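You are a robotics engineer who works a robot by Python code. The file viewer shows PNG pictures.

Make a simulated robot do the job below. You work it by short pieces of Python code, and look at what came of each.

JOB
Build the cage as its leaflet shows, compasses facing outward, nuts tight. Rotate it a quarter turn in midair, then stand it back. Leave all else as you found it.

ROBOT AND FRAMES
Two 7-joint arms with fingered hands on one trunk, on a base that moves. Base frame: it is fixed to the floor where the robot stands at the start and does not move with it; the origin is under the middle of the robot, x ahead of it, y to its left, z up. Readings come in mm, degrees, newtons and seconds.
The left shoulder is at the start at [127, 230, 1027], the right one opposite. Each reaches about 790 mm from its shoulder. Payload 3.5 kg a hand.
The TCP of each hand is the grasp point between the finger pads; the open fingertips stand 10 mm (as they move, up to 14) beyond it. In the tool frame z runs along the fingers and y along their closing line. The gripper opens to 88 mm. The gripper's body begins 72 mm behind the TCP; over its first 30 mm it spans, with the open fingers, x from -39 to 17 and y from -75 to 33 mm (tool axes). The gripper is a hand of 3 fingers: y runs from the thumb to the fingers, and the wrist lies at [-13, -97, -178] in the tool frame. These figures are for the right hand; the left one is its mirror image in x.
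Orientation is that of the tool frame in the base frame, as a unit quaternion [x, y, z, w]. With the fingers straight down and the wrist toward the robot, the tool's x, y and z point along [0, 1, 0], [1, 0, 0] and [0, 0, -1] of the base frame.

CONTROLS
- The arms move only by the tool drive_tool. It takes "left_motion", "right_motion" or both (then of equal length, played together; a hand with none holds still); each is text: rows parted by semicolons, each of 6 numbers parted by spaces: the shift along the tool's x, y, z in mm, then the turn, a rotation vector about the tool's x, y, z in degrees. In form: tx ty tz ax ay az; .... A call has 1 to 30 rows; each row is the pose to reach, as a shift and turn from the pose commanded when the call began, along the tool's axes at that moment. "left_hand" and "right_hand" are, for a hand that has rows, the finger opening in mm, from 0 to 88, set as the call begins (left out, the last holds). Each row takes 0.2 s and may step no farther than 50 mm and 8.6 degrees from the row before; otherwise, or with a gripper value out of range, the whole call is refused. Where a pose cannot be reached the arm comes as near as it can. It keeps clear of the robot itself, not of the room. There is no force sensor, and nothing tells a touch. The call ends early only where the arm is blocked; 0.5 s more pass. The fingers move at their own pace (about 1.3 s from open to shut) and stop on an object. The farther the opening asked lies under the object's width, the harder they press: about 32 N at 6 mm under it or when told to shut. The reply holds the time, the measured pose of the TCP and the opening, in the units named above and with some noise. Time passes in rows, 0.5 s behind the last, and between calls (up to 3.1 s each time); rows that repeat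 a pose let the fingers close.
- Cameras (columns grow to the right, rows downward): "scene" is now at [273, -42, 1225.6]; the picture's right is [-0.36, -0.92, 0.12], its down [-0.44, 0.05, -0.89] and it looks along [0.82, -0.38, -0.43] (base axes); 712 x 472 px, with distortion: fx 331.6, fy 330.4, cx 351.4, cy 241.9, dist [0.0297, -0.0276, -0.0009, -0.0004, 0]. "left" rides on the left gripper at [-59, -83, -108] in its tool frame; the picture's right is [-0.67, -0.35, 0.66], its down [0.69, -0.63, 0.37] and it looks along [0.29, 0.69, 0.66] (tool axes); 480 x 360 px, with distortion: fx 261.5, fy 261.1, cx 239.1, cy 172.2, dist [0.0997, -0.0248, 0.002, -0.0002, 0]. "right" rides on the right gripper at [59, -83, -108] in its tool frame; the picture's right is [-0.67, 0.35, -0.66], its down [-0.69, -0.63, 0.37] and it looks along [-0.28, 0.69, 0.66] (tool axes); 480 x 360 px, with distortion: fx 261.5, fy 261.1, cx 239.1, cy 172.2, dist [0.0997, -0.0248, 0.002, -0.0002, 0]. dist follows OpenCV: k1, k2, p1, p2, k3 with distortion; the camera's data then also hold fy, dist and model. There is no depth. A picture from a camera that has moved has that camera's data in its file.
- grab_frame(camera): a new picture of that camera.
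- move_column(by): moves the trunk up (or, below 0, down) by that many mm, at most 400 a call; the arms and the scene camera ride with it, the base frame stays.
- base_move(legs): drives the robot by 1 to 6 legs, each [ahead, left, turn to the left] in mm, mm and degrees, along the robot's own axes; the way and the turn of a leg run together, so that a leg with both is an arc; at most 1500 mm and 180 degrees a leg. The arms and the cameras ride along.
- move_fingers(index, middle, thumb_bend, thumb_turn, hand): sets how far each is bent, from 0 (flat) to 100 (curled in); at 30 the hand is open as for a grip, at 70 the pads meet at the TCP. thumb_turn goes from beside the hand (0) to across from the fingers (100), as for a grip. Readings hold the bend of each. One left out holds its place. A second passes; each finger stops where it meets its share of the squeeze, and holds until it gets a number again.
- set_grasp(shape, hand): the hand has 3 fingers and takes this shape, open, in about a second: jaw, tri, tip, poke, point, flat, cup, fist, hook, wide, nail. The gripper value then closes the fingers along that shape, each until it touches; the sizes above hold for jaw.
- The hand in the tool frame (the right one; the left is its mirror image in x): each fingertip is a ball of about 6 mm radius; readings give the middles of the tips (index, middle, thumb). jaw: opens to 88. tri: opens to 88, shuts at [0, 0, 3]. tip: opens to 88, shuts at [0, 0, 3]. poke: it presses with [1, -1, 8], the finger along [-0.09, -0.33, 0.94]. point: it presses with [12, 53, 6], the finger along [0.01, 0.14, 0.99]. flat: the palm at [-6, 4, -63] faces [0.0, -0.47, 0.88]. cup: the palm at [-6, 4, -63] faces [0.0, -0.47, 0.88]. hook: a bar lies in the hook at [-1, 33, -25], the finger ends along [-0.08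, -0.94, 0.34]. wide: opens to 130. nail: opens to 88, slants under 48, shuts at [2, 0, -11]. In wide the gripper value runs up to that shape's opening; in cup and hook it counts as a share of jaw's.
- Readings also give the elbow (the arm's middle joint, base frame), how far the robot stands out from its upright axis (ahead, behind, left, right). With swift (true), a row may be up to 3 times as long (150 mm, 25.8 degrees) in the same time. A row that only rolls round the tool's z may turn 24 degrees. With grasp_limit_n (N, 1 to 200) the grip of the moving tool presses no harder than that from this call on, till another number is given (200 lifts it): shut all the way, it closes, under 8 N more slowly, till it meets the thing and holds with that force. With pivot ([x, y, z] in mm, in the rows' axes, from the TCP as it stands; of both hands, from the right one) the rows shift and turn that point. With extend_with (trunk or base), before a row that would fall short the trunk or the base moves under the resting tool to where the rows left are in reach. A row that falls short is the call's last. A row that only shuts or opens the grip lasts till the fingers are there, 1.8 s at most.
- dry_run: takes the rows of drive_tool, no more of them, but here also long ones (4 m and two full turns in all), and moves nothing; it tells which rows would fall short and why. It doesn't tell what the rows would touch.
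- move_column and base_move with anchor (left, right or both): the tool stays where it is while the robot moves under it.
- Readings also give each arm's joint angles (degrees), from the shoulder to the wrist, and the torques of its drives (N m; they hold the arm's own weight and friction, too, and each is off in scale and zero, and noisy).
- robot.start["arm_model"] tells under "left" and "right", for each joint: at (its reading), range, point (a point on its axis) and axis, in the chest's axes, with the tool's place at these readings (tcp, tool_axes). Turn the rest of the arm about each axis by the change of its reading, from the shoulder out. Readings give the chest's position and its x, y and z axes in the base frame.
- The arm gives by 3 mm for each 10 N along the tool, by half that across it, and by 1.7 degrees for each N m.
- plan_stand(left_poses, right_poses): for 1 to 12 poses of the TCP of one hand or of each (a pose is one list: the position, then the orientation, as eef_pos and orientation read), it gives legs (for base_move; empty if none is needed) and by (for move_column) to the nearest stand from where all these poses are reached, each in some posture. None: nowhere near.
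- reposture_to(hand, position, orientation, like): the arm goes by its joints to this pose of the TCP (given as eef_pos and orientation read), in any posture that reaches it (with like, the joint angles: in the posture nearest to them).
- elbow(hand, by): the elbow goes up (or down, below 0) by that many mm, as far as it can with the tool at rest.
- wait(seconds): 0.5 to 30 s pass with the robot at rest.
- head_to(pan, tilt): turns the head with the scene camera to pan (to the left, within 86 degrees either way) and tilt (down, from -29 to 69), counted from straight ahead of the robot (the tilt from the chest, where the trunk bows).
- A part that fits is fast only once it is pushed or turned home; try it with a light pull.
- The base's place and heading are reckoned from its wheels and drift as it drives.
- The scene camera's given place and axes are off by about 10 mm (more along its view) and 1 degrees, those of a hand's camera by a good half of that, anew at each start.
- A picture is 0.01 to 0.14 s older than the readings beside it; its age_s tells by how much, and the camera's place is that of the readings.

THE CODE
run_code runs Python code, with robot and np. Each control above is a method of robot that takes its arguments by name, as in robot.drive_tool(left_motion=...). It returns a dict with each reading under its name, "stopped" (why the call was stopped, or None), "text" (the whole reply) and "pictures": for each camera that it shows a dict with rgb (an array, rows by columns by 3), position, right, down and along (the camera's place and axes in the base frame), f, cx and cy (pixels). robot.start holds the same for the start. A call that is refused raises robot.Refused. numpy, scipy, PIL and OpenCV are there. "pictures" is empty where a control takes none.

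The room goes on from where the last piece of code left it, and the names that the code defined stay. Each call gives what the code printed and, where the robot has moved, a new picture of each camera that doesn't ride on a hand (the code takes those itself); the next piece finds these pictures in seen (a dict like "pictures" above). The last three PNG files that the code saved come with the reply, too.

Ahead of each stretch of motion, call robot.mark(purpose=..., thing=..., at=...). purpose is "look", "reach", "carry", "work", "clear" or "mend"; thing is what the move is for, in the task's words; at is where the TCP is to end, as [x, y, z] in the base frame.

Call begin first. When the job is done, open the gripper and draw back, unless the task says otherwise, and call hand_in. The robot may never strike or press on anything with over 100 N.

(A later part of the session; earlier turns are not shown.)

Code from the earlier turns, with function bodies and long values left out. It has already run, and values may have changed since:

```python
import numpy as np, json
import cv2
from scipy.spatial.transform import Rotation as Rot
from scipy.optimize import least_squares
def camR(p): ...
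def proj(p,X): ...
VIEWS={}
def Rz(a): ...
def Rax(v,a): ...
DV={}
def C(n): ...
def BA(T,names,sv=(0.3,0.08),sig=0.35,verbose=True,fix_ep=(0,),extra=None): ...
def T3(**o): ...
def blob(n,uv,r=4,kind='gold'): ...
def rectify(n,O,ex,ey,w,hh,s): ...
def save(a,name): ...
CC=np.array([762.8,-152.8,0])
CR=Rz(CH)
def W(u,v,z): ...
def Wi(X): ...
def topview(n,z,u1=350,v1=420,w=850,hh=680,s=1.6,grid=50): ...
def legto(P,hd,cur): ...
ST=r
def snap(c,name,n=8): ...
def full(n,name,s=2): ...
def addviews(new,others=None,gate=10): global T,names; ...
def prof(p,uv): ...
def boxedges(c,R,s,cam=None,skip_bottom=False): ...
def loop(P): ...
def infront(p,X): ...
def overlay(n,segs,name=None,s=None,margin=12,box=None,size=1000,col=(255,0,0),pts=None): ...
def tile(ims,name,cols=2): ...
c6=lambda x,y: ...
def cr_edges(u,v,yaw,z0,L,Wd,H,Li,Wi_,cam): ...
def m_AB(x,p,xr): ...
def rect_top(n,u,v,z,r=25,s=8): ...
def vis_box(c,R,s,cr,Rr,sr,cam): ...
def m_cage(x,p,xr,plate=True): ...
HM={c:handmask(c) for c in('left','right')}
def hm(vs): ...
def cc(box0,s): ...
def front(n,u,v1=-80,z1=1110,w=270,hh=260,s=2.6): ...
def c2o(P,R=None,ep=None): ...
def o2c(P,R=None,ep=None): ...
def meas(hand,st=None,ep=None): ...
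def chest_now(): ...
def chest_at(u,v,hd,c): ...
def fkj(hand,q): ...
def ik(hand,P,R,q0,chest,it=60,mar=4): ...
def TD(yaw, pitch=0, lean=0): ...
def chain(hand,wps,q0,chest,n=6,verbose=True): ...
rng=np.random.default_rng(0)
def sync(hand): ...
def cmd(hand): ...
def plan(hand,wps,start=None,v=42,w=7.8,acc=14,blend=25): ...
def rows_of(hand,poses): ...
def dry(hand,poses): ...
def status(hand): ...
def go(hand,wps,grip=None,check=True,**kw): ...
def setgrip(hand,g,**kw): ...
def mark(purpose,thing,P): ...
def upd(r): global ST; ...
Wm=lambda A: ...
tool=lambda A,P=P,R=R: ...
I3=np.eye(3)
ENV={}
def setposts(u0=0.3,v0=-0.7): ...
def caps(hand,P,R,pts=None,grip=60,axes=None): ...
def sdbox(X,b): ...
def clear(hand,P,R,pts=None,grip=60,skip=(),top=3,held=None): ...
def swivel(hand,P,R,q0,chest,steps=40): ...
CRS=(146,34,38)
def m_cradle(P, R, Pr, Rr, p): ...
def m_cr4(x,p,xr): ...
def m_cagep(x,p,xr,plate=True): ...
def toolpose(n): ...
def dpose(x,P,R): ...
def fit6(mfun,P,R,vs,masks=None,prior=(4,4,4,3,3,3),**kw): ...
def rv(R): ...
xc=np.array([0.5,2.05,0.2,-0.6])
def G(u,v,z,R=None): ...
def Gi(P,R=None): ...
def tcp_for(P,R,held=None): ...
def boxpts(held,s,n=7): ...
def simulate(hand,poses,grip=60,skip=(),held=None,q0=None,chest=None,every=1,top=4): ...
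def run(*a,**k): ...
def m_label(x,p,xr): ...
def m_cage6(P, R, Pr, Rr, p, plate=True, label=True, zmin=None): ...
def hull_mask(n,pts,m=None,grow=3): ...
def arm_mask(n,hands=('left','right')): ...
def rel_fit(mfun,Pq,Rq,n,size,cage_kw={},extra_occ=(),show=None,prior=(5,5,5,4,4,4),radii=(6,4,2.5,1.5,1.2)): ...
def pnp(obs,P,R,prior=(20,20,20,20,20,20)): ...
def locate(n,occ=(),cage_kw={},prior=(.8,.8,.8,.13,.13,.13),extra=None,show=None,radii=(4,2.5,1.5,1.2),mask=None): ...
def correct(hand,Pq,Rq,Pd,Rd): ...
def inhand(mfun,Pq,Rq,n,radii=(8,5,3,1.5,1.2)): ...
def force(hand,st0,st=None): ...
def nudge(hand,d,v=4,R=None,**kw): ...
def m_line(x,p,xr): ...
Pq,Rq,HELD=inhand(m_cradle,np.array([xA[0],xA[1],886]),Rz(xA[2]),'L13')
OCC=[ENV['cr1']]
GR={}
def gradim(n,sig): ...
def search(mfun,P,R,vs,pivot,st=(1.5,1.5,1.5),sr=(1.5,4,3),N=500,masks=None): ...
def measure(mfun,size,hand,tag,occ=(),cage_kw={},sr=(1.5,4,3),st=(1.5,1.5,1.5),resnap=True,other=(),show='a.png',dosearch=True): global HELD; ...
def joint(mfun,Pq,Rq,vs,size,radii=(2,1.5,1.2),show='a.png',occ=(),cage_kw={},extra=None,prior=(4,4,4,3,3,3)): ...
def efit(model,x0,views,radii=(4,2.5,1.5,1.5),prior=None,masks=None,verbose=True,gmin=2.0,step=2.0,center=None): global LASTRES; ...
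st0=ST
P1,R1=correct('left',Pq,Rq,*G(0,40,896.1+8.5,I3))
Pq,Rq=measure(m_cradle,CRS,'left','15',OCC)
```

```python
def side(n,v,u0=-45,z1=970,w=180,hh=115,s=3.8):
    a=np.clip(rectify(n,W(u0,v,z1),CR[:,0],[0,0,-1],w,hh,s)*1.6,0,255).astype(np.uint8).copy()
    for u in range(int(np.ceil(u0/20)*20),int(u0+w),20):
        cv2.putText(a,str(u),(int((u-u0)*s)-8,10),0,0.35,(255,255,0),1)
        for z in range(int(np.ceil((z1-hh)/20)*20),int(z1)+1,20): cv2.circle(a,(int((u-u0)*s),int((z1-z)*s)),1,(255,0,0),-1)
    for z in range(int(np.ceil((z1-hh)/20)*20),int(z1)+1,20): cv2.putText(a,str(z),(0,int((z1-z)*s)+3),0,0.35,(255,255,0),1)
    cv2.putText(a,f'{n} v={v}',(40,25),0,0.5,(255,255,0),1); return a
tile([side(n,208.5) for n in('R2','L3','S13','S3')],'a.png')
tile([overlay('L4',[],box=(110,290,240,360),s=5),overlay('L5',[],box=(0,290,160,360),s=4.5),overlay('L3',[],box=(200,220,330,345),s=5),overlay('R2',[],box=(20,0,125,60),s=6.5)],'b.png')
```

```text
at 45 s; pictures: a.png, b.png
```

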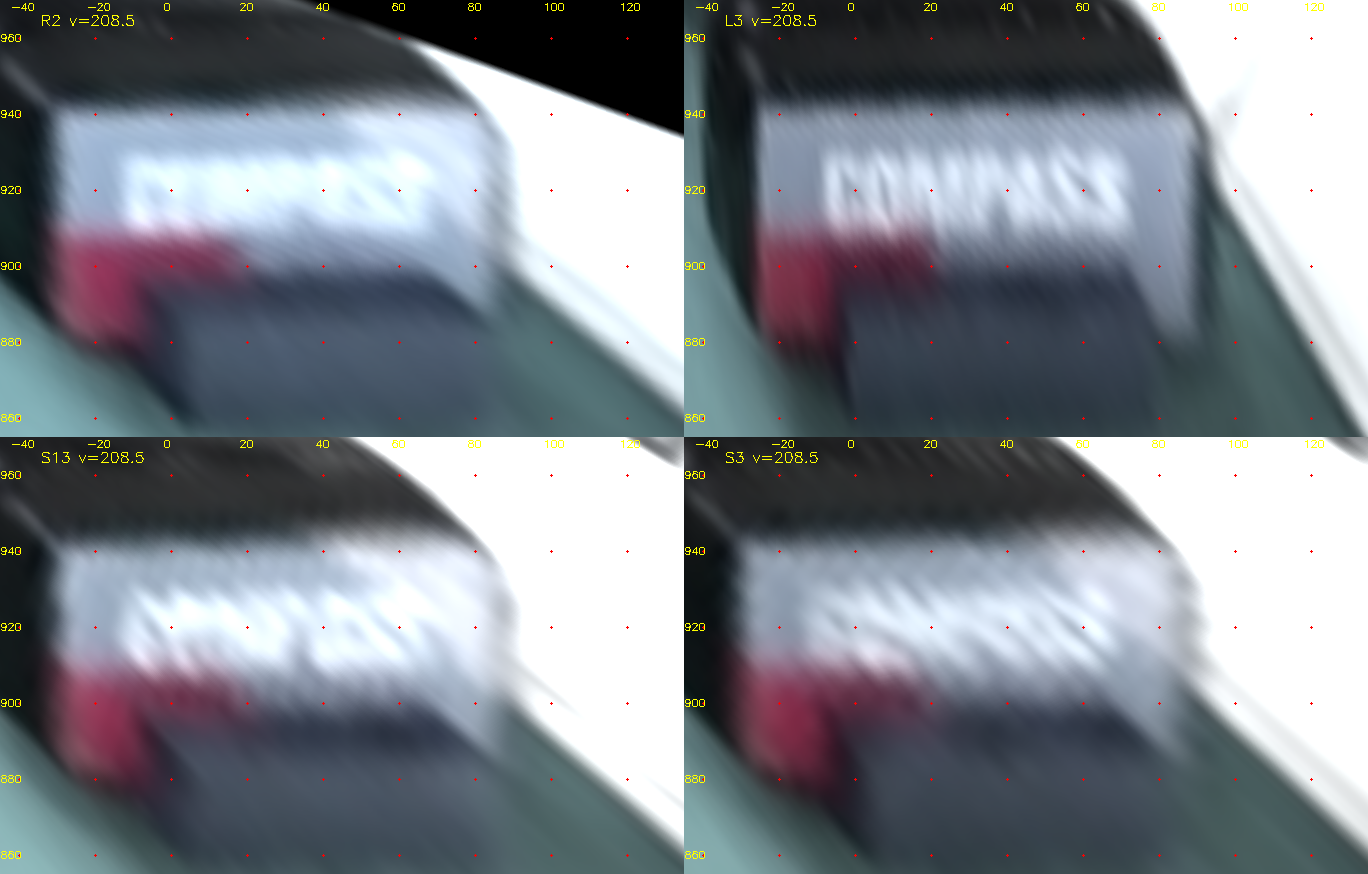

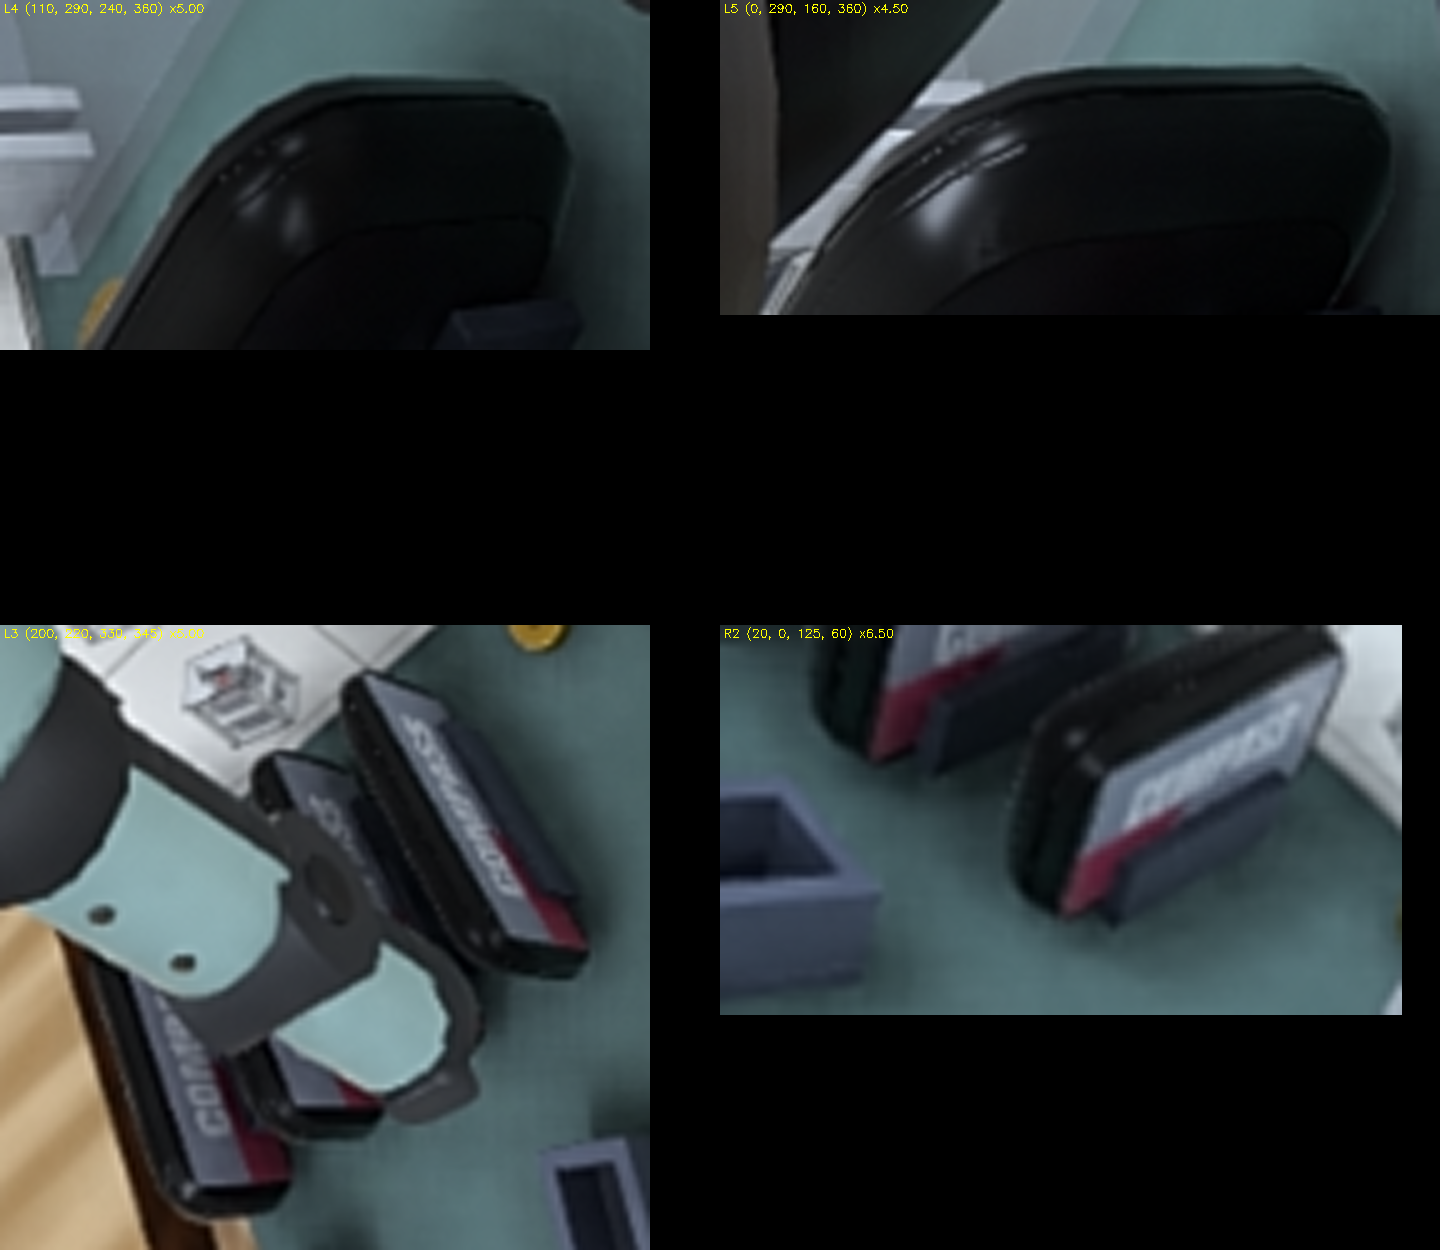

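```python
def slab(L,H,Tk,rc,rb):
    pts=[]
    for ph in np.radians([0,30,60,90]):
        for sy in(-1,1):
            ins=rb*(1-np.cos(ph)); y=sy*(Tk/2-rb+rb*np.sin(ph))
            for a,b,t0 in((1,1,0),(-1,1,90),(-1,-1,180),(1,-1,270)):
                for t in np.radians(t0+np.linspace(0,90,5)):
                    pts.append([a*(L/2-rc)+(rc-ins)*np.cos(t),y,b*(H/2-rc)+(rc-ins)*np.sin(t)])
    return np.array(pts)
CPS=np.array([132,81,20,14,3,115,64.])   # L,H,T,rc,rb,label L,label H ; label faces -y
def m_comp(P,R,Pr,Rr,p,sh=None,shr=None,label=True):
    sh=CPS if sh is None else sh; shr=CPS if shr is None else shr
    X=(slab(*sh[:5])@R.T+P)@CR.T+CC; Xr=(slab(*shr[:5])@Rr.T+Pr)@CR.T+CC
    Xc=(Xr-p['position'])@camR(p); dm=Xc.mean(0); dm/=np.linalg.norm(dm); e1=np.cross(dm,[0,1,0]); e1/=np.linalg.norm(e1); e2=np.cross(dm,e1)
    idx=cv2.convexHull((np.c_[Xc@e1,Xc@e2]/(Xc@dm)[:,None]*1000).astype(np.float32),returnPoints=False)[:,0]
    out=loop(X[idx])
    d=Wi(p['position'])-Pr
    if label and -(d@Rr[:,1]+shr[2]/2)/np.linalg.norm(d)>0.12:
        out+=loop([W(*(P+R@np.array([a*sh[5]/2,-sh[2]/2,b*sh[6]/2]))) for a,b in((1,1),(1,-1),(-1,-1),(-1,1))])
    return out
def m_c1(x,p,xr): return m_comp(np.array([x[0],x[1],x[2]]),Rz(x[3])@Rax([1,0,0],x[4]),np.array(xr[:3]),Rz(xr[3])@Rax([1,0,0],xr[4]),p,x[5:],xr[5:])
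vs=['L3','R2','S3','S13','S1','L4','L5','L2','S0','S2']
def anymask(n): return arm_mask(n) if 'st' in VIEWS[n] else (HM[VIEWS[n]['cam']] if VIEWS[n]['cam']!='scene' else np.full((472,712),255,np.uint8))
x1=efit(m_c1,np.r_[32,218,909,0,0,CPS],vs,masks={n:anymask(n) for n in vs},radii=(4,3,2,1.5),prior=[5,5,5,2,2,5,5,3,4,2,5,5])
tile([overlay(n,m_c1(x1,C(n),x1),size=480) for n in['L3','R2','S13','L4','L5','S1']],'a.png',3)
```

```text
fit [ 33.57 221.3  907.34   0.37  -0.44 132.42  74.38  20.14  20.71   8.63 116.6   56.37] +- [0.25 0.06 0.13 0.07 0.13 0.75 0.59 0.14 0.58 0.51 0.73 0.56] {'L3': (151, 0.28), 'R2': (132, 0.24), 'S3': (175, 0.16), 'S13': (190, 0.2), 'S1': (126, 0.25), 'L4': (63, 0.41), 'L5': (55, 0.2), 'L2': (103, 0.31), 'S0': (115, 0.36), 'S2': (104, 0.25)}
at 45 s; pictures: a.png
```

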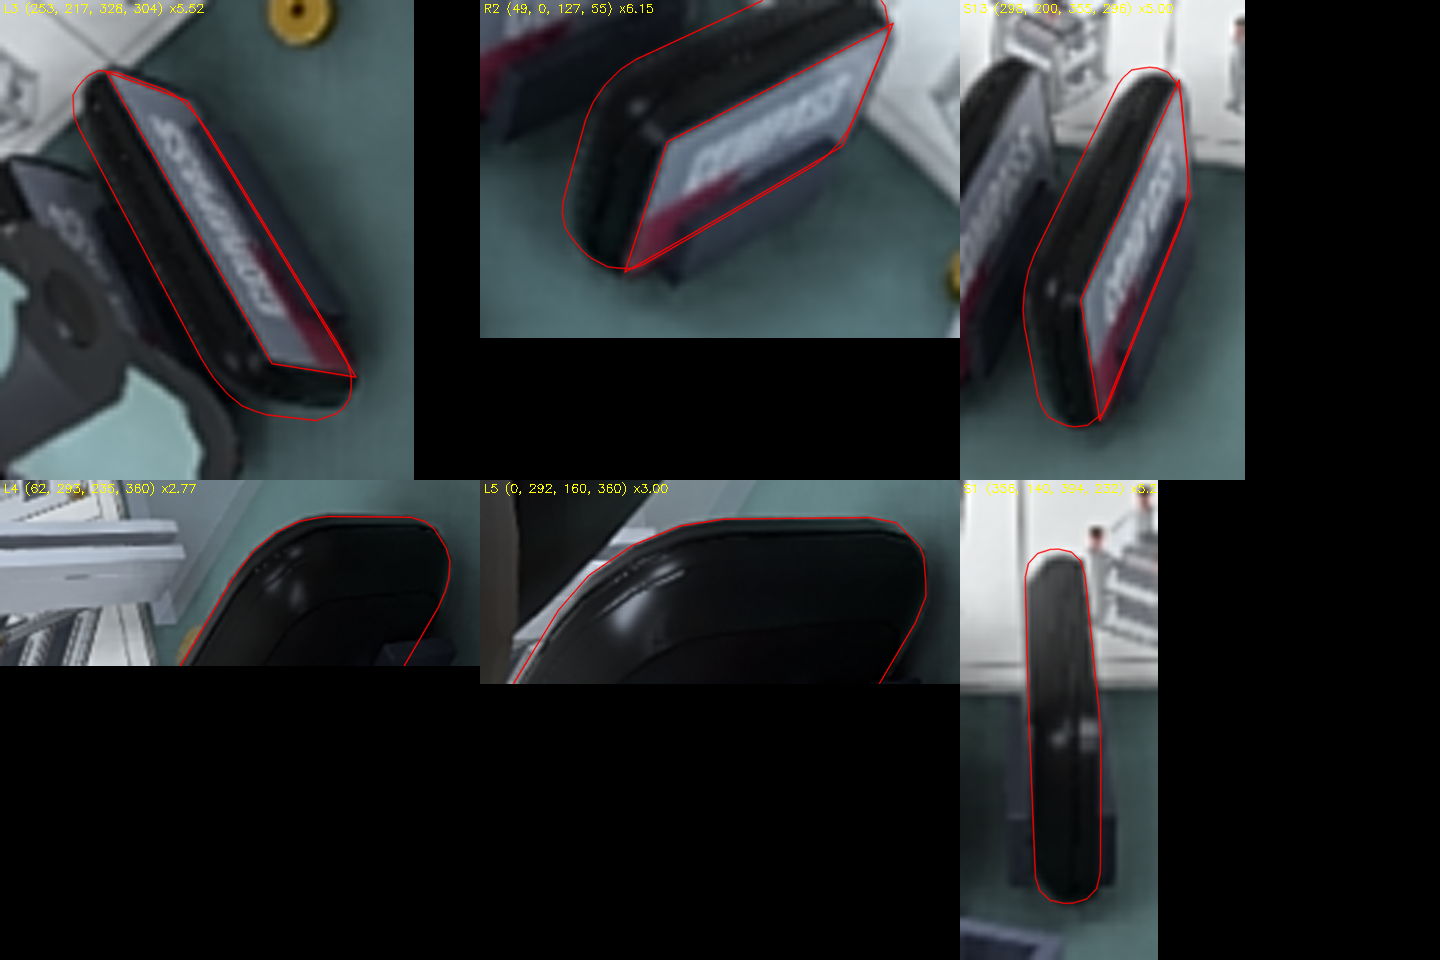

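```python
CPS=np.array([131.5,75,20,20,7.5,115.5,57.])
def m_c3(x,p,xr): return m_comp(np.array([x[0],x[1],x[2]]),Rz(x[3]),np.array(xr[:3]),Rz(xr[3]),p)
vs=['S3','S13','S1','L2','S0','S2','L3']; XK=[]
for i in range(4):
    x=efit(m_c3,[33,221+55*i,906.5,0.2],vs,masks={n:anymask(n) for n in vs},radii=(3,2,1.5),prior=[3,3,2,1]); XK.append(x)
    ENV[f'comp{i+1}']=(x[:3].copy(),Rz(x[3]),np.array([132,20,76]))
tile([overlay(n,sum([m_c3(x,C(n),x) for x in XK],[]),size=700) for n in['S13','S1']],'a.png')
ENV['cr2']=(G(0,40,896.1),Rz(xc[2]),np.array(CRS)); OCC=[ENV['cr1'],ENV['cr2']]
gK=np.array([XK[0][0]-1,XK[0][1],929]); RK=TD(-90+XK[0][3],-6); P0,R0=cmd('left')
wps=[(P0+[0,0,70],R0),([25,150,1000],RK),(gK+[0,0,65],RK),(gK,RK,15)]
p=plan('left',wps,blend=30); simulate('left',p,36,skip=('table','base','cr2'),top=8); dry('left',p)
```

```text
fit [ 34.25 221.6  906.32   0.26] +- [0.22 0.07 0.23 0.07] {'S3': (180, 0.2), 'S13': (197, 0.2), 'S1': (119, 0.22), 'L2': (104, 0.39), 'S0': (118, 0.22), 'S2': (107, 0.23), 'L3': (152, 0.32)}
fit [ 35.32 277.17 905.61   0.72] +- [0.32 0.12 0.29 0.08] {'S3': (175, 0.32), 'S13': (192, 0.31), 'S1': (113, 0.28), 'L2': (108, 0.47), 'S0': (171, 0.63), 'S2': (106, 0.23), 'L3': (38, 0.53)}
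fit [ 36.   332.24 904.62   0.43] +- [0.39 0.14 0.3  0.07] {'S3': (174, 0.43), 'S13': (182, 0.41), 'S1': (207, 0.57), 'L2': (155, 0.5), 'S0': (178, 0.25), 'S2': (154, 0.39), 'L3': (11, 0.4)}
fit [ 34.08 386.51 906.26  -0.06] +- [0.25 0.14 0.24 0.08] {'S3': (170, 0.36), 'S13': (175, 0.27), 'S1': (179, 0.26), 'L2': (134, 0.5), 'S0': (68, 0.23), 'S2': (145, 0.38), 'L3': (70, 0.5)}
sim 13 rows, ik err 0.0 q [  83.   53.  -57.   61.  149. -101.  -33.] elbow [-207.  411. 1085.] [(7, 'thumb1', 'comp1', 11), (9, 'thumb1', 'comp2', 12), (17, 'neck', 'postBL', 0), (24, 'wrist', 'studBL', 0), (28, 'mid0', 'cr1', 0), (28, 'neck', 'studBL', 1), (28, 'palm', 'postBL', 4), (33, 'cam', 'postFL', 0)]
dry left 13 every row is in reach
at 45 s; pictures: scene, a.png
```

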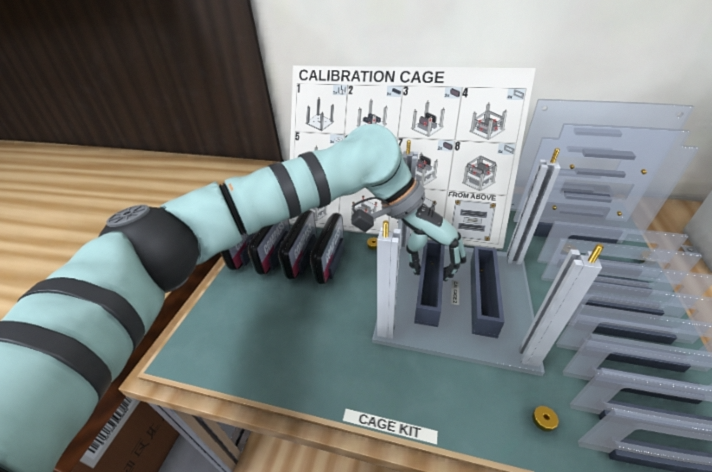

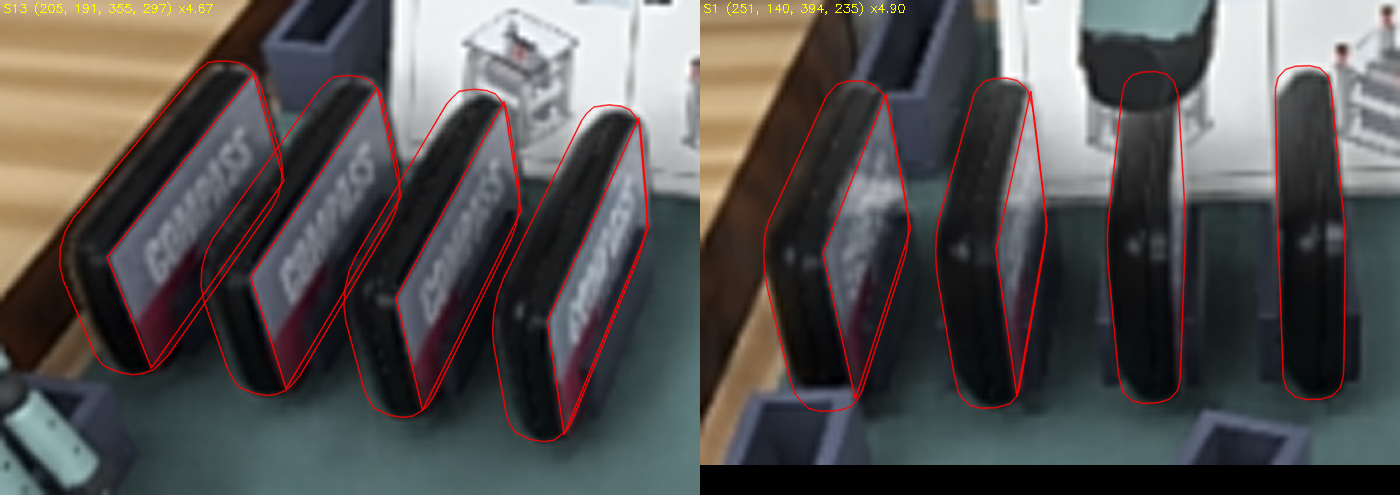

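```python
def release(hand,g,up=0,n=4,**kw):
    P,R=cmd(hand); return run(**{hand:[(P+[0,0,up],R)]*n,hand[0]+'g':g},**kw)
mark('clear','holder 2',cmd('left')[0]+[0,0,70])
release('left',52,up=3.5)
P0,R0=cmd('left')
p=plan('left',[(P0+[0,0,70],R0),([25,150,1000],RK),(gK+[0,0,65],RK),(gK,RK,15)],blend=30)
mark('reach','compass 1',gK)
run(left=p[:4],quiet=True); run(left=p[4:],lg=36)
snap('left','L16');snap('scene','S16')
Pq,Rq=fit6(m_comp,XK[0][:3],Rz(XK[0][3]),['L16','S16'],{n:arm_mask(n) for n in['L16','S16']},radii=(4,2.5,1.5),prior=(2,2,1,.5,.5,.5))
Pt,Rt=toolpose('L16'); print(Rt.T@(Pq-Pt),ST['left_fingertips'])
tile([overlay('L16',m_comp(Pq,Rq,Pq,Rq,C('L16')),size=750,box=(0,0,480,360)),overlay('S16',m_comp(Pq,Rq,Pq,Rq,C('S16')),size=750,margin=50)],'a.png')
```

```text
t=45.9 left at [ 13.66  41.08 904.8 ] meas-cmd [ 0.54 -0.81  0.27] [ 0.2  -0.08  0.02] grip 50.2 q [ 87.  38. -62.  70. 132. -81. -21.] elbow [-175.  333. 1071.]
t=49.4 left at [ 34.   224.26 928.7 ] meas-cmd [ 0.75  2.66 -0.3 ] [0.15 0.08 0.08] grip 35.9 q [  82.   54.  -56.   64.  148. -101.  -31.] elbow [-209.  418. 1084.]
fit [-0.03 -0.77 -0.16 -0.83  0.09 -0.31] +- [0.05 0.11 0.15 0.11 0.19 0.14] {'L16': (155, 0.13), 'S16': (131, 0.35)}
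[ 3.45  3.6  22.55] [[-4.9, 24.4, 3.8], [9.0, 23.9, 3.6], [0.3, -23.8, 1.5]]
at 49 s; pictures: scene, a.png
```

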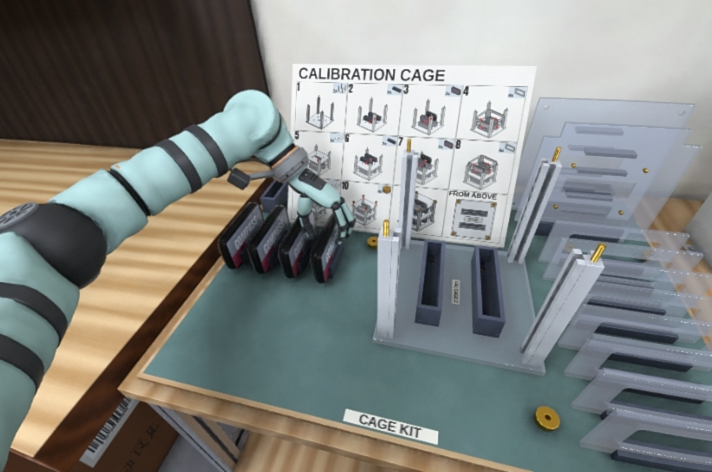

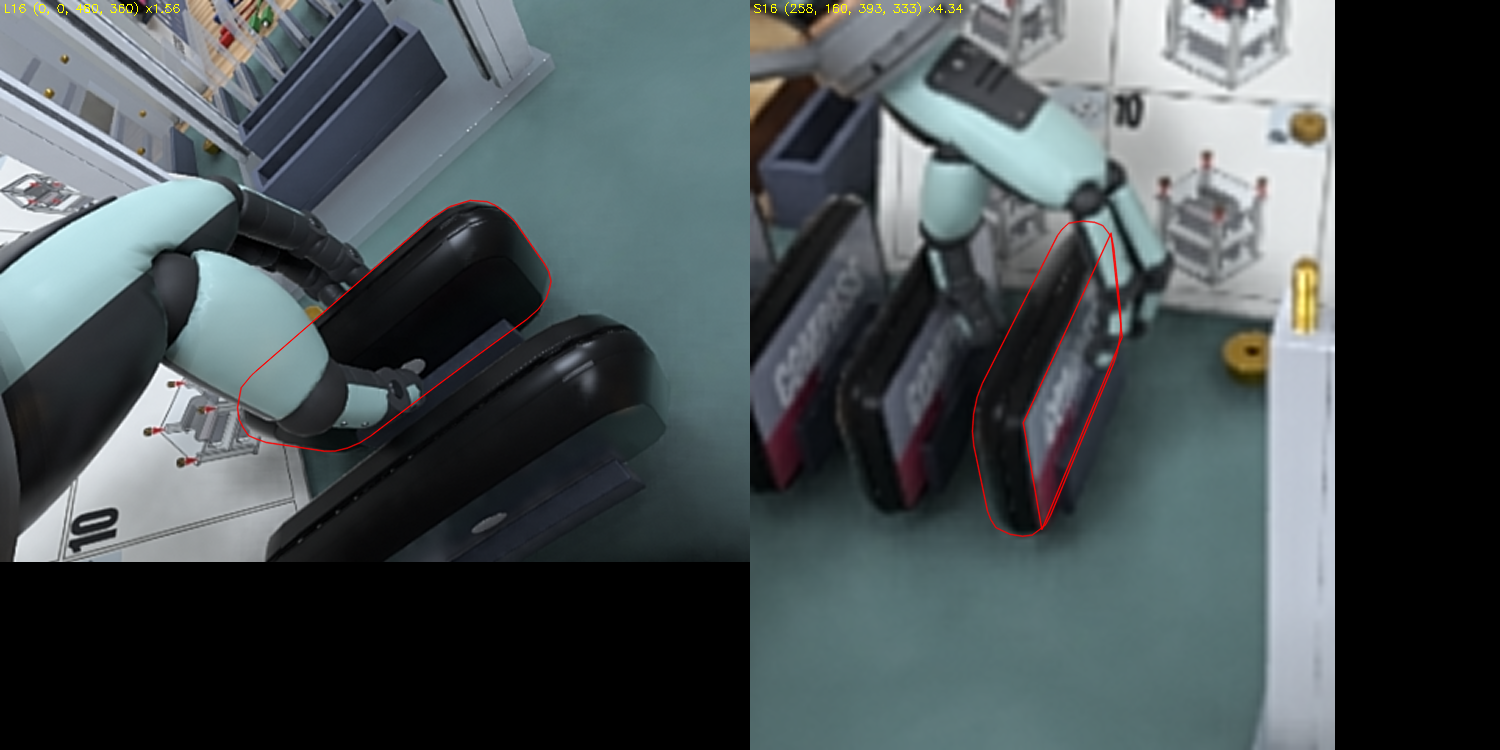

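```python
P0,R0=cmd('left')
run(left=[(P0+[0,-3.8,0],R0)]*6,lg=0,grasp_limit_n=25); print(ST['left_fingertips'],ST['left_bend'])
snap('left','L17');snap('scene','S17')
Pq,Rq=fit6(m_comp,Pq,Rq,['L17','S17'],{n:arm_mask(n) for n in['L17','S17']},radii=(4,2.5,1.5),prior=(2,2,1,.5,.5,.5))
Pt,Rt=toolpose('L17'); HELD=(Rt.T@(Pq-Pt),Rt.T@Rq); print(HELD[0])
KS=(132,20,76); ENV.pop('comp1')
ZK=877.1+6+38   # compass centre when seated
Pe,Re=G(0,-40,915.1+38+8,I3); Ph,Rh=tcp_for(Pe,Re); P0,R0=cmd('left')
wps=[(P0+[0,0,72],R0,20),([Ph[0],160,1008],Rh),([Ph[0],Ph[1]+5,1005],Rh,35),(Ph,Rh,15)]
p=plan('left',wps,blend=25); simulate('left',p,20,skip=('table','base'),held=boxpts(HELD,KS),top=6); assert dry('left',p)
mark('carry','compass 1',Ph); run(left=p); print(ST['left_fingertips'],ST['left_bend'])
Pq,Rq=measure(m_comp,KS,'left','18',OCC,sr=(2,3,3))
```

```text
t=51.0 left at [ 34.23 219.4  929.1 ] meas-cmd [0.98 1.6  0.1 ] [0.15 0.08 0.08] grip 12.3 q [  82.   54.  -56.   64.  148. -100.  -31.] elbow [-207.  418. 1087.]
[[-5.6, 10.8, 4.0], [9.4, 12.1, 3.4], [0.4, -16.9, 2.3]] [65.0, 64.0, 61.0, 100.0]
fit [-0.06 -0.14  0.76 -3.06 -1.19  0.45] +- [0.08 0.11 0.16 0.13 0.26 0.13] {'L17': (179, 0.21), 'S17': (134, 0.7)}
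[ 3.65 -2.16 22.6 ]
sim 14 rows, ik err 0.0 q [101.  25. -64.  57. 138. -90.  -9.] elbow [-161.  250. 1123.] [(8, 'held', 'cr1', 13), (17, 'held', 'postBL', 7), (17, 'held', 'postFL', 7), (21, 'held', 'leaflet', 0), (24, 'thumb1', 'comp2', 0), (31, 'held', 'cr2', 8)]
dry left 14 every row is in reach
t=54.8 left at [ -0.21 -40.96 983.9 ] meas-cmd [-0.03  0.68  0.72] [-0.08 -0.1   0.05] grip 11.7 q [101.  26. -64.  59. 138. -90.  -9.] elbow [-162.  254. 1130.]
[[-5.6, 10.8, 4.0], [9.4, 12.1, 3.4], [-0.1, -15.5, 3.5]] [65.0, 64.0, 62.0, 100.0]
search [ 0.24  0.16  0.08  5.37 -1.82  0.48] 0.754
part in cage [  1.13 -37.84 962.7 ] [ 5.12 -1.62  0.8 ] | res {'L18': (167, 0.13), 'S18': (74, 0.21), 'L18#': (690, 0.32), 'S18#': (1252, 0.17)} | dv [[-0.4, -0.0, 0.0, 0.0, 0.0, -0.1], [-0.2, 0.2, 0.3, 0.0, -0.0, -0.0]]
in hand [ 4.32 -4.98 22.2 ] turned [ 5.22  1.73 -1.44]
at 55 s; pictures: scene, a.png
```

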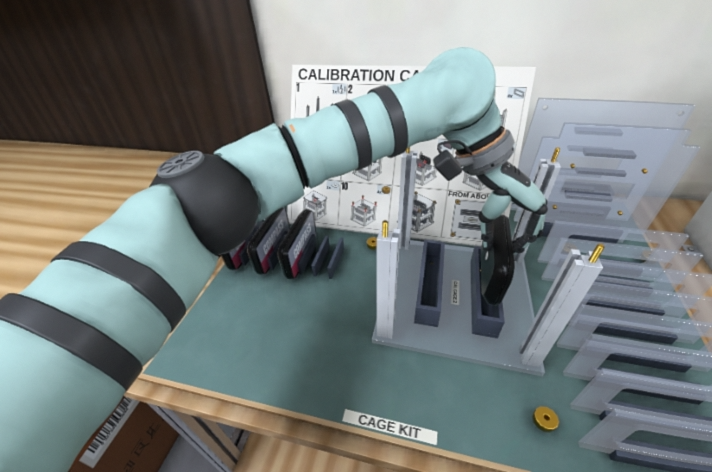

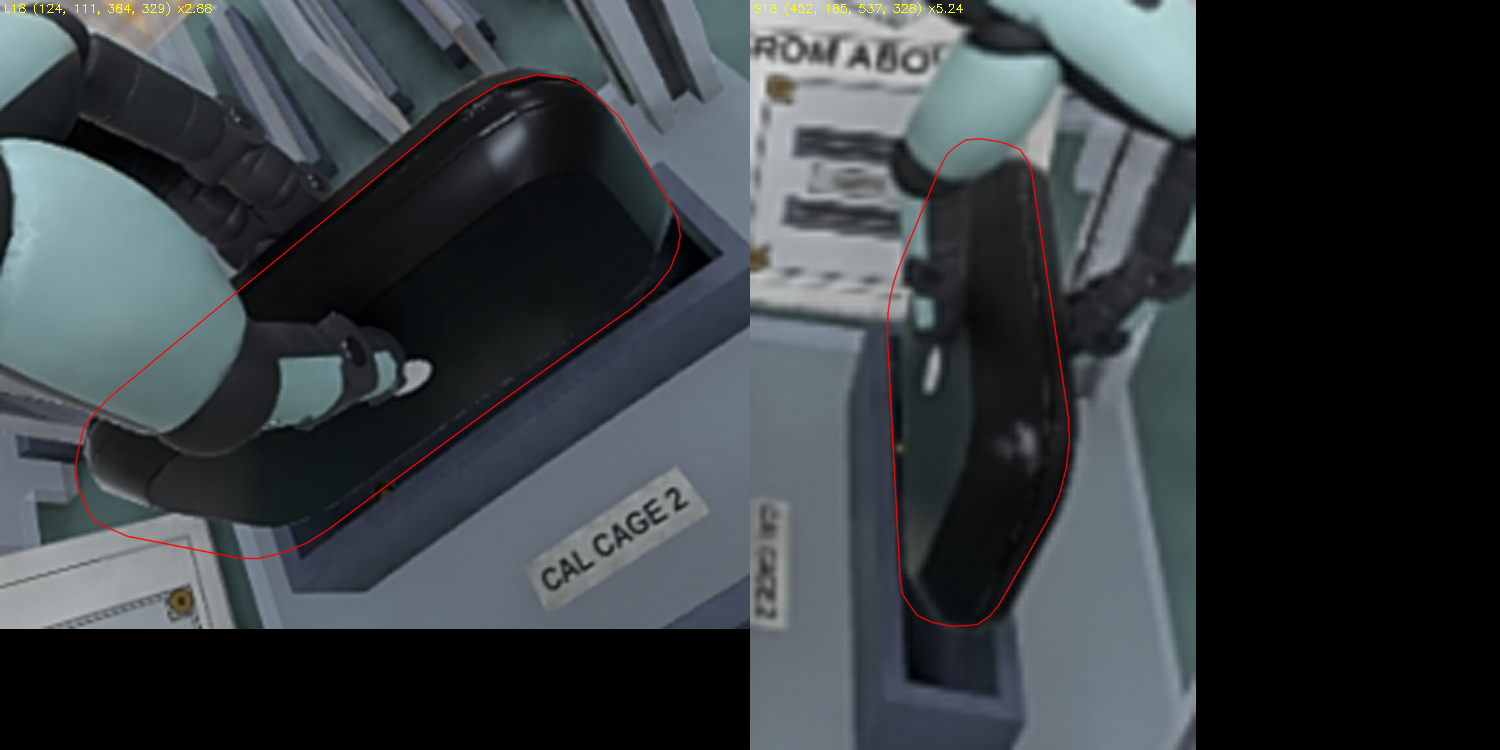

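```python
def bright(n,box,s,g=0.5):
    x0,y0,x1,y1=box; c=cv2.resize(VIEWS[n]['rgb'][y0:y1,x0:x1].astype(np.float32),None,fx=s,fy=s,interpolation=cv2.INTER_CUBIC)
    return np.clip(255*(np.clip(c,0,255)/150)**g,0,255).astype(np.uint8)
save(bright('L18',(130,110,390,320),5),'a.png'); save(bright('L16',(150,110,440,360),4.5),'b.png'); save(bright('S18',(460,195,535,345),7),'c.png')
```

```text
at 55 s; pictures: a.png, b.png, c.png
```

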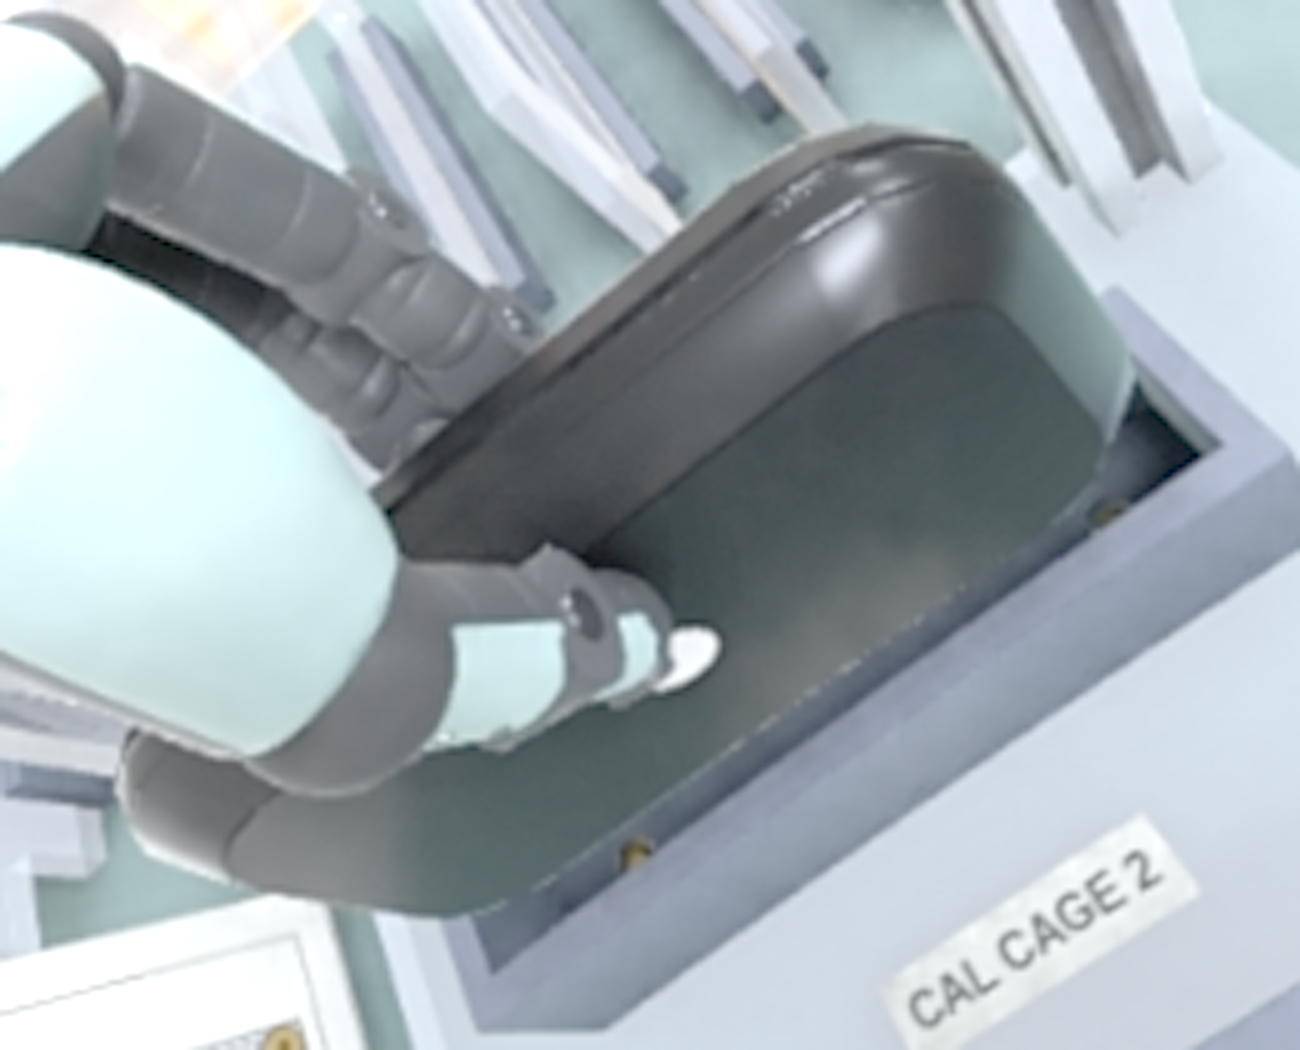

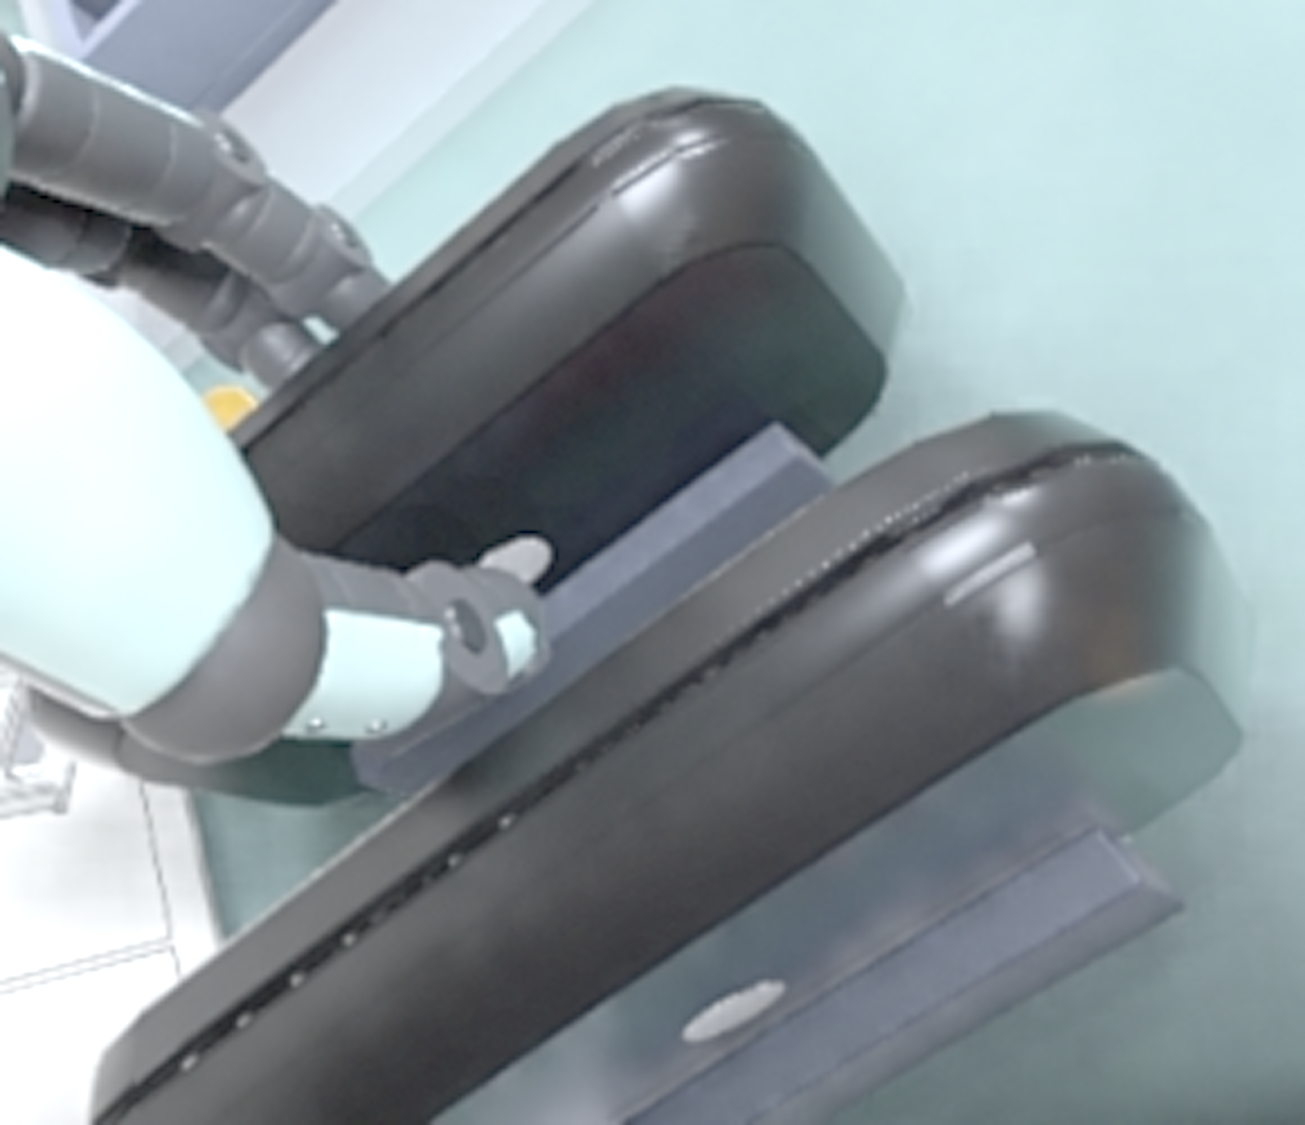

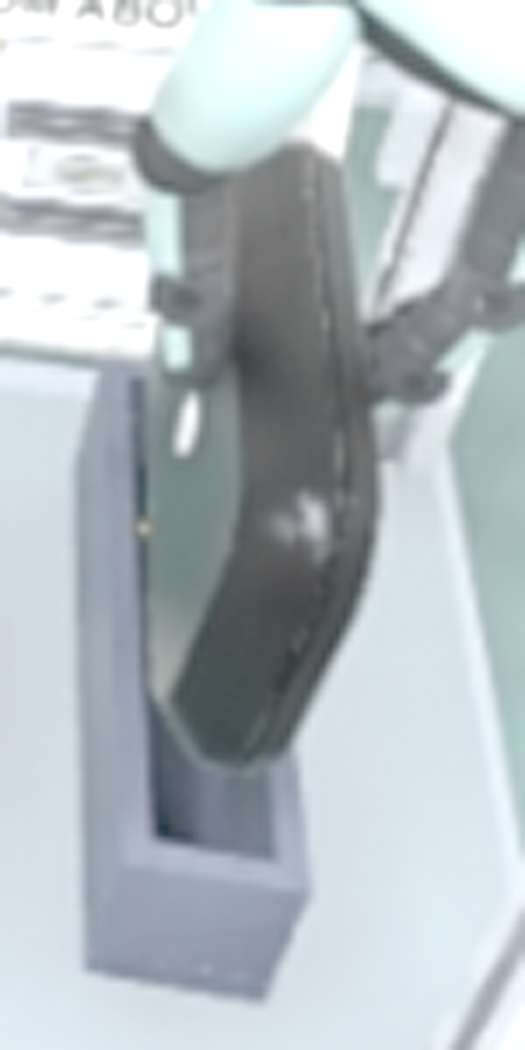

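```python
def ring(L,H,rc,y,k=4):
    return np.array([[a*(L/2-rc)+rc*np.cos(t),y,b*(H/2-rc)+rc*np.sin(t)] for a,b,t0 in((1,1,0),(-1,1,90),(-1,-1,180),(1,-1,270)) for t in np.radians(t0+np.linspace(0,90,k))])
# L,H,T,rc, front inset, y1, y2, back inset, back rc, label L,H, logo r, logo z
CPS=np.array([132,76,20,16,1.5,-5,0,8,9,115.5,57,6,0.])
def cpts(s): return np.r_[ring(s[0]-2*s[4],s[1]-2*s[4],s[3]-s[4],-s[2]/2),ring(s[0],s[1],s[3],s[5]),ring(s[0]-1,s[1]-1,s[3]-.5,s[6]),ring(s[0]-2*s[7],s[1]-2*s[7],s[8],s[2]/2)]
def m_comp(P,R,Pr,Rr,p,sh=None,shr=None,zcut=None):
    sh=CPS if sh is None else sh; shr=CPS if shr is None else shr
    f=lambda A:(np.array(A)@R.T+P)@CR.T+CC
    X=f(cpts(sh)); Xr=(cpts(shr)@Rr.T+Pr)@CR.T+CC
    Xc=(Xr-p['position'])@camR(p); dm=Xc.mean(0); dm/=np.linalg.norm(dm); e1=np.cross(dm,[0,1,0]); e1/=np.linalg.norm(e1); e2=np.cross(dm,e1)
    idx=cv2.convexHull((np.c_[Xc@e1,Xc@e2]/(Xc@dm)[:,None]*1000).astype(np.float32),returnPoints=False)[:,0]
    pairs={tuple(sorted((idx[i],idx[(i+1)%len(idx)]))) for i in range(len(idx))}
    d=Wi(p['position'])-Pr; side_=d@Rr[:,1]; ex=[]
    if (-side_-shr[2]/2)/np.linalg.norm(d)>0.12: ex=loop(f([[a*sh[9]/2,-sh[2]/2,b*sh[10]/2] for a,b in((1,1),(1,-1),(-1,-1),(-1,1))]))
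    if (side_-shr[2]/2)/np.linalg.norm(d)>0.1:
        pairs|={tuple(sorted((48+i,48+(i+1)%16))) for i in range(16)}
        ex=loop(f([[sh[11]*np.cos(t),sh[2]/2,sh[12]+sh[11]*np.sin(t)] for t in np.arange(12)*np.pi/6]))
    return [(X[i],X[j]) for i,j in sorted(pairs) if zcut is None or max(Xr[i,2],Xr[j,2])>zcut]+ex
b5=cc((130,110),5); b7=cc((460,195),7)
Pq,Rq=pnp([('L18',(0,10,0),b5(682,660)),('S18',(0,10,0),b7(187,423)),('L18',(-55,10,27),b5(950,303)),('L18',(55,10,27),b5(228,858)),('L18',(55,10,-27),b5(450,915)),('L18',(-55,10,-27),b5(1095,470)),('S18',(-55,10,27),b7(240,530)),('S18',(-55,10,-27),b7(168,705))],Pq,Rq)
print(Gi(Pq),rv(Rq))
P1_,P2_=XK[0][:3].copy(),XK[1][:3].copy()
def m_all(x,p,xr):
    n=p['name']; a=lambda k,P,R:m_comp(*dpose(x[k:k+6],P,R),*dpose(xr[k:k+6],P,R),p,x[18:],xr[18:],zcut=None if k==12 else 897)
    if n in('L18','S18'): return a(12,Pq,Rq)
    return a(0,P1_,Rz(.2))+(a(6,P2_,Rz(.2)) if n in('L16',) else [])
vs=['L18','S18','L16','L3','R2','S13','L5','L4','S1','S3']
for n in vs: VIEWS[n+'!']=dict(VIEWS[n],rgb=VIEWS[n]['rgb']*2.0)
xs=efit(m_all,np.r_[np.zeros(18),CPS],[n+'!' for n in vs],masks={n+'!':anymask(n) for n in vs},radii=(4,3,2,2,1.5,1.5),prior=np.r_[[2,2,2,1,.3,.5]*2,[5,5,5,5,5,5],2,2,1,3,2,2,2,3,3,3,3,2,3])
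tile([overlay(n+'!',m_all(xs,C(n),xs),size=700) for n in['L18','S18','L16','L3']],'a.png',2)
```

```text
pnp res 4.95
[  2.82 -42.66 956.27] [ 2.11  0.25 -1.52]
fit [ -0.2    0.83  -0.91   0.65   0.1   -0.14  -1.7    0.05   0.26  -1.9    0.66  -0.32  -2.11   2.16   5.77   3.09   0.82   0.1  132.03  74.15  21.12  20.54
   3.15  -4.05   1.35   9.51  13.06 114.81  59.44   6.02  -1.51] +- [0.1  0.07 0.17 0.2  0.13 0.08 0.1  0.13 0.24 0.23 0.17 0.07 0.09 0.1  0.19 0.22 0.19 0.1  0.23 0.39 0.08 0.24 0.13 0.41 0.21 0.07 0.25 0.57 0.72 0.11 0.21] {'L18!': (299, 0.13), 'S18!': (124, 0.27), 'L16!': (462, 0.14), 'L3!': (121, 0.42), 'R2!': (89, 0.25), 'S13!': (151, 0.25), 'L5!': (48, 0.43), 'L4!': (64, 0.36), 'S1!': (62, 0.17), 'S3!': (135, 0.15)}
at 55 s; pictures: a.png
```

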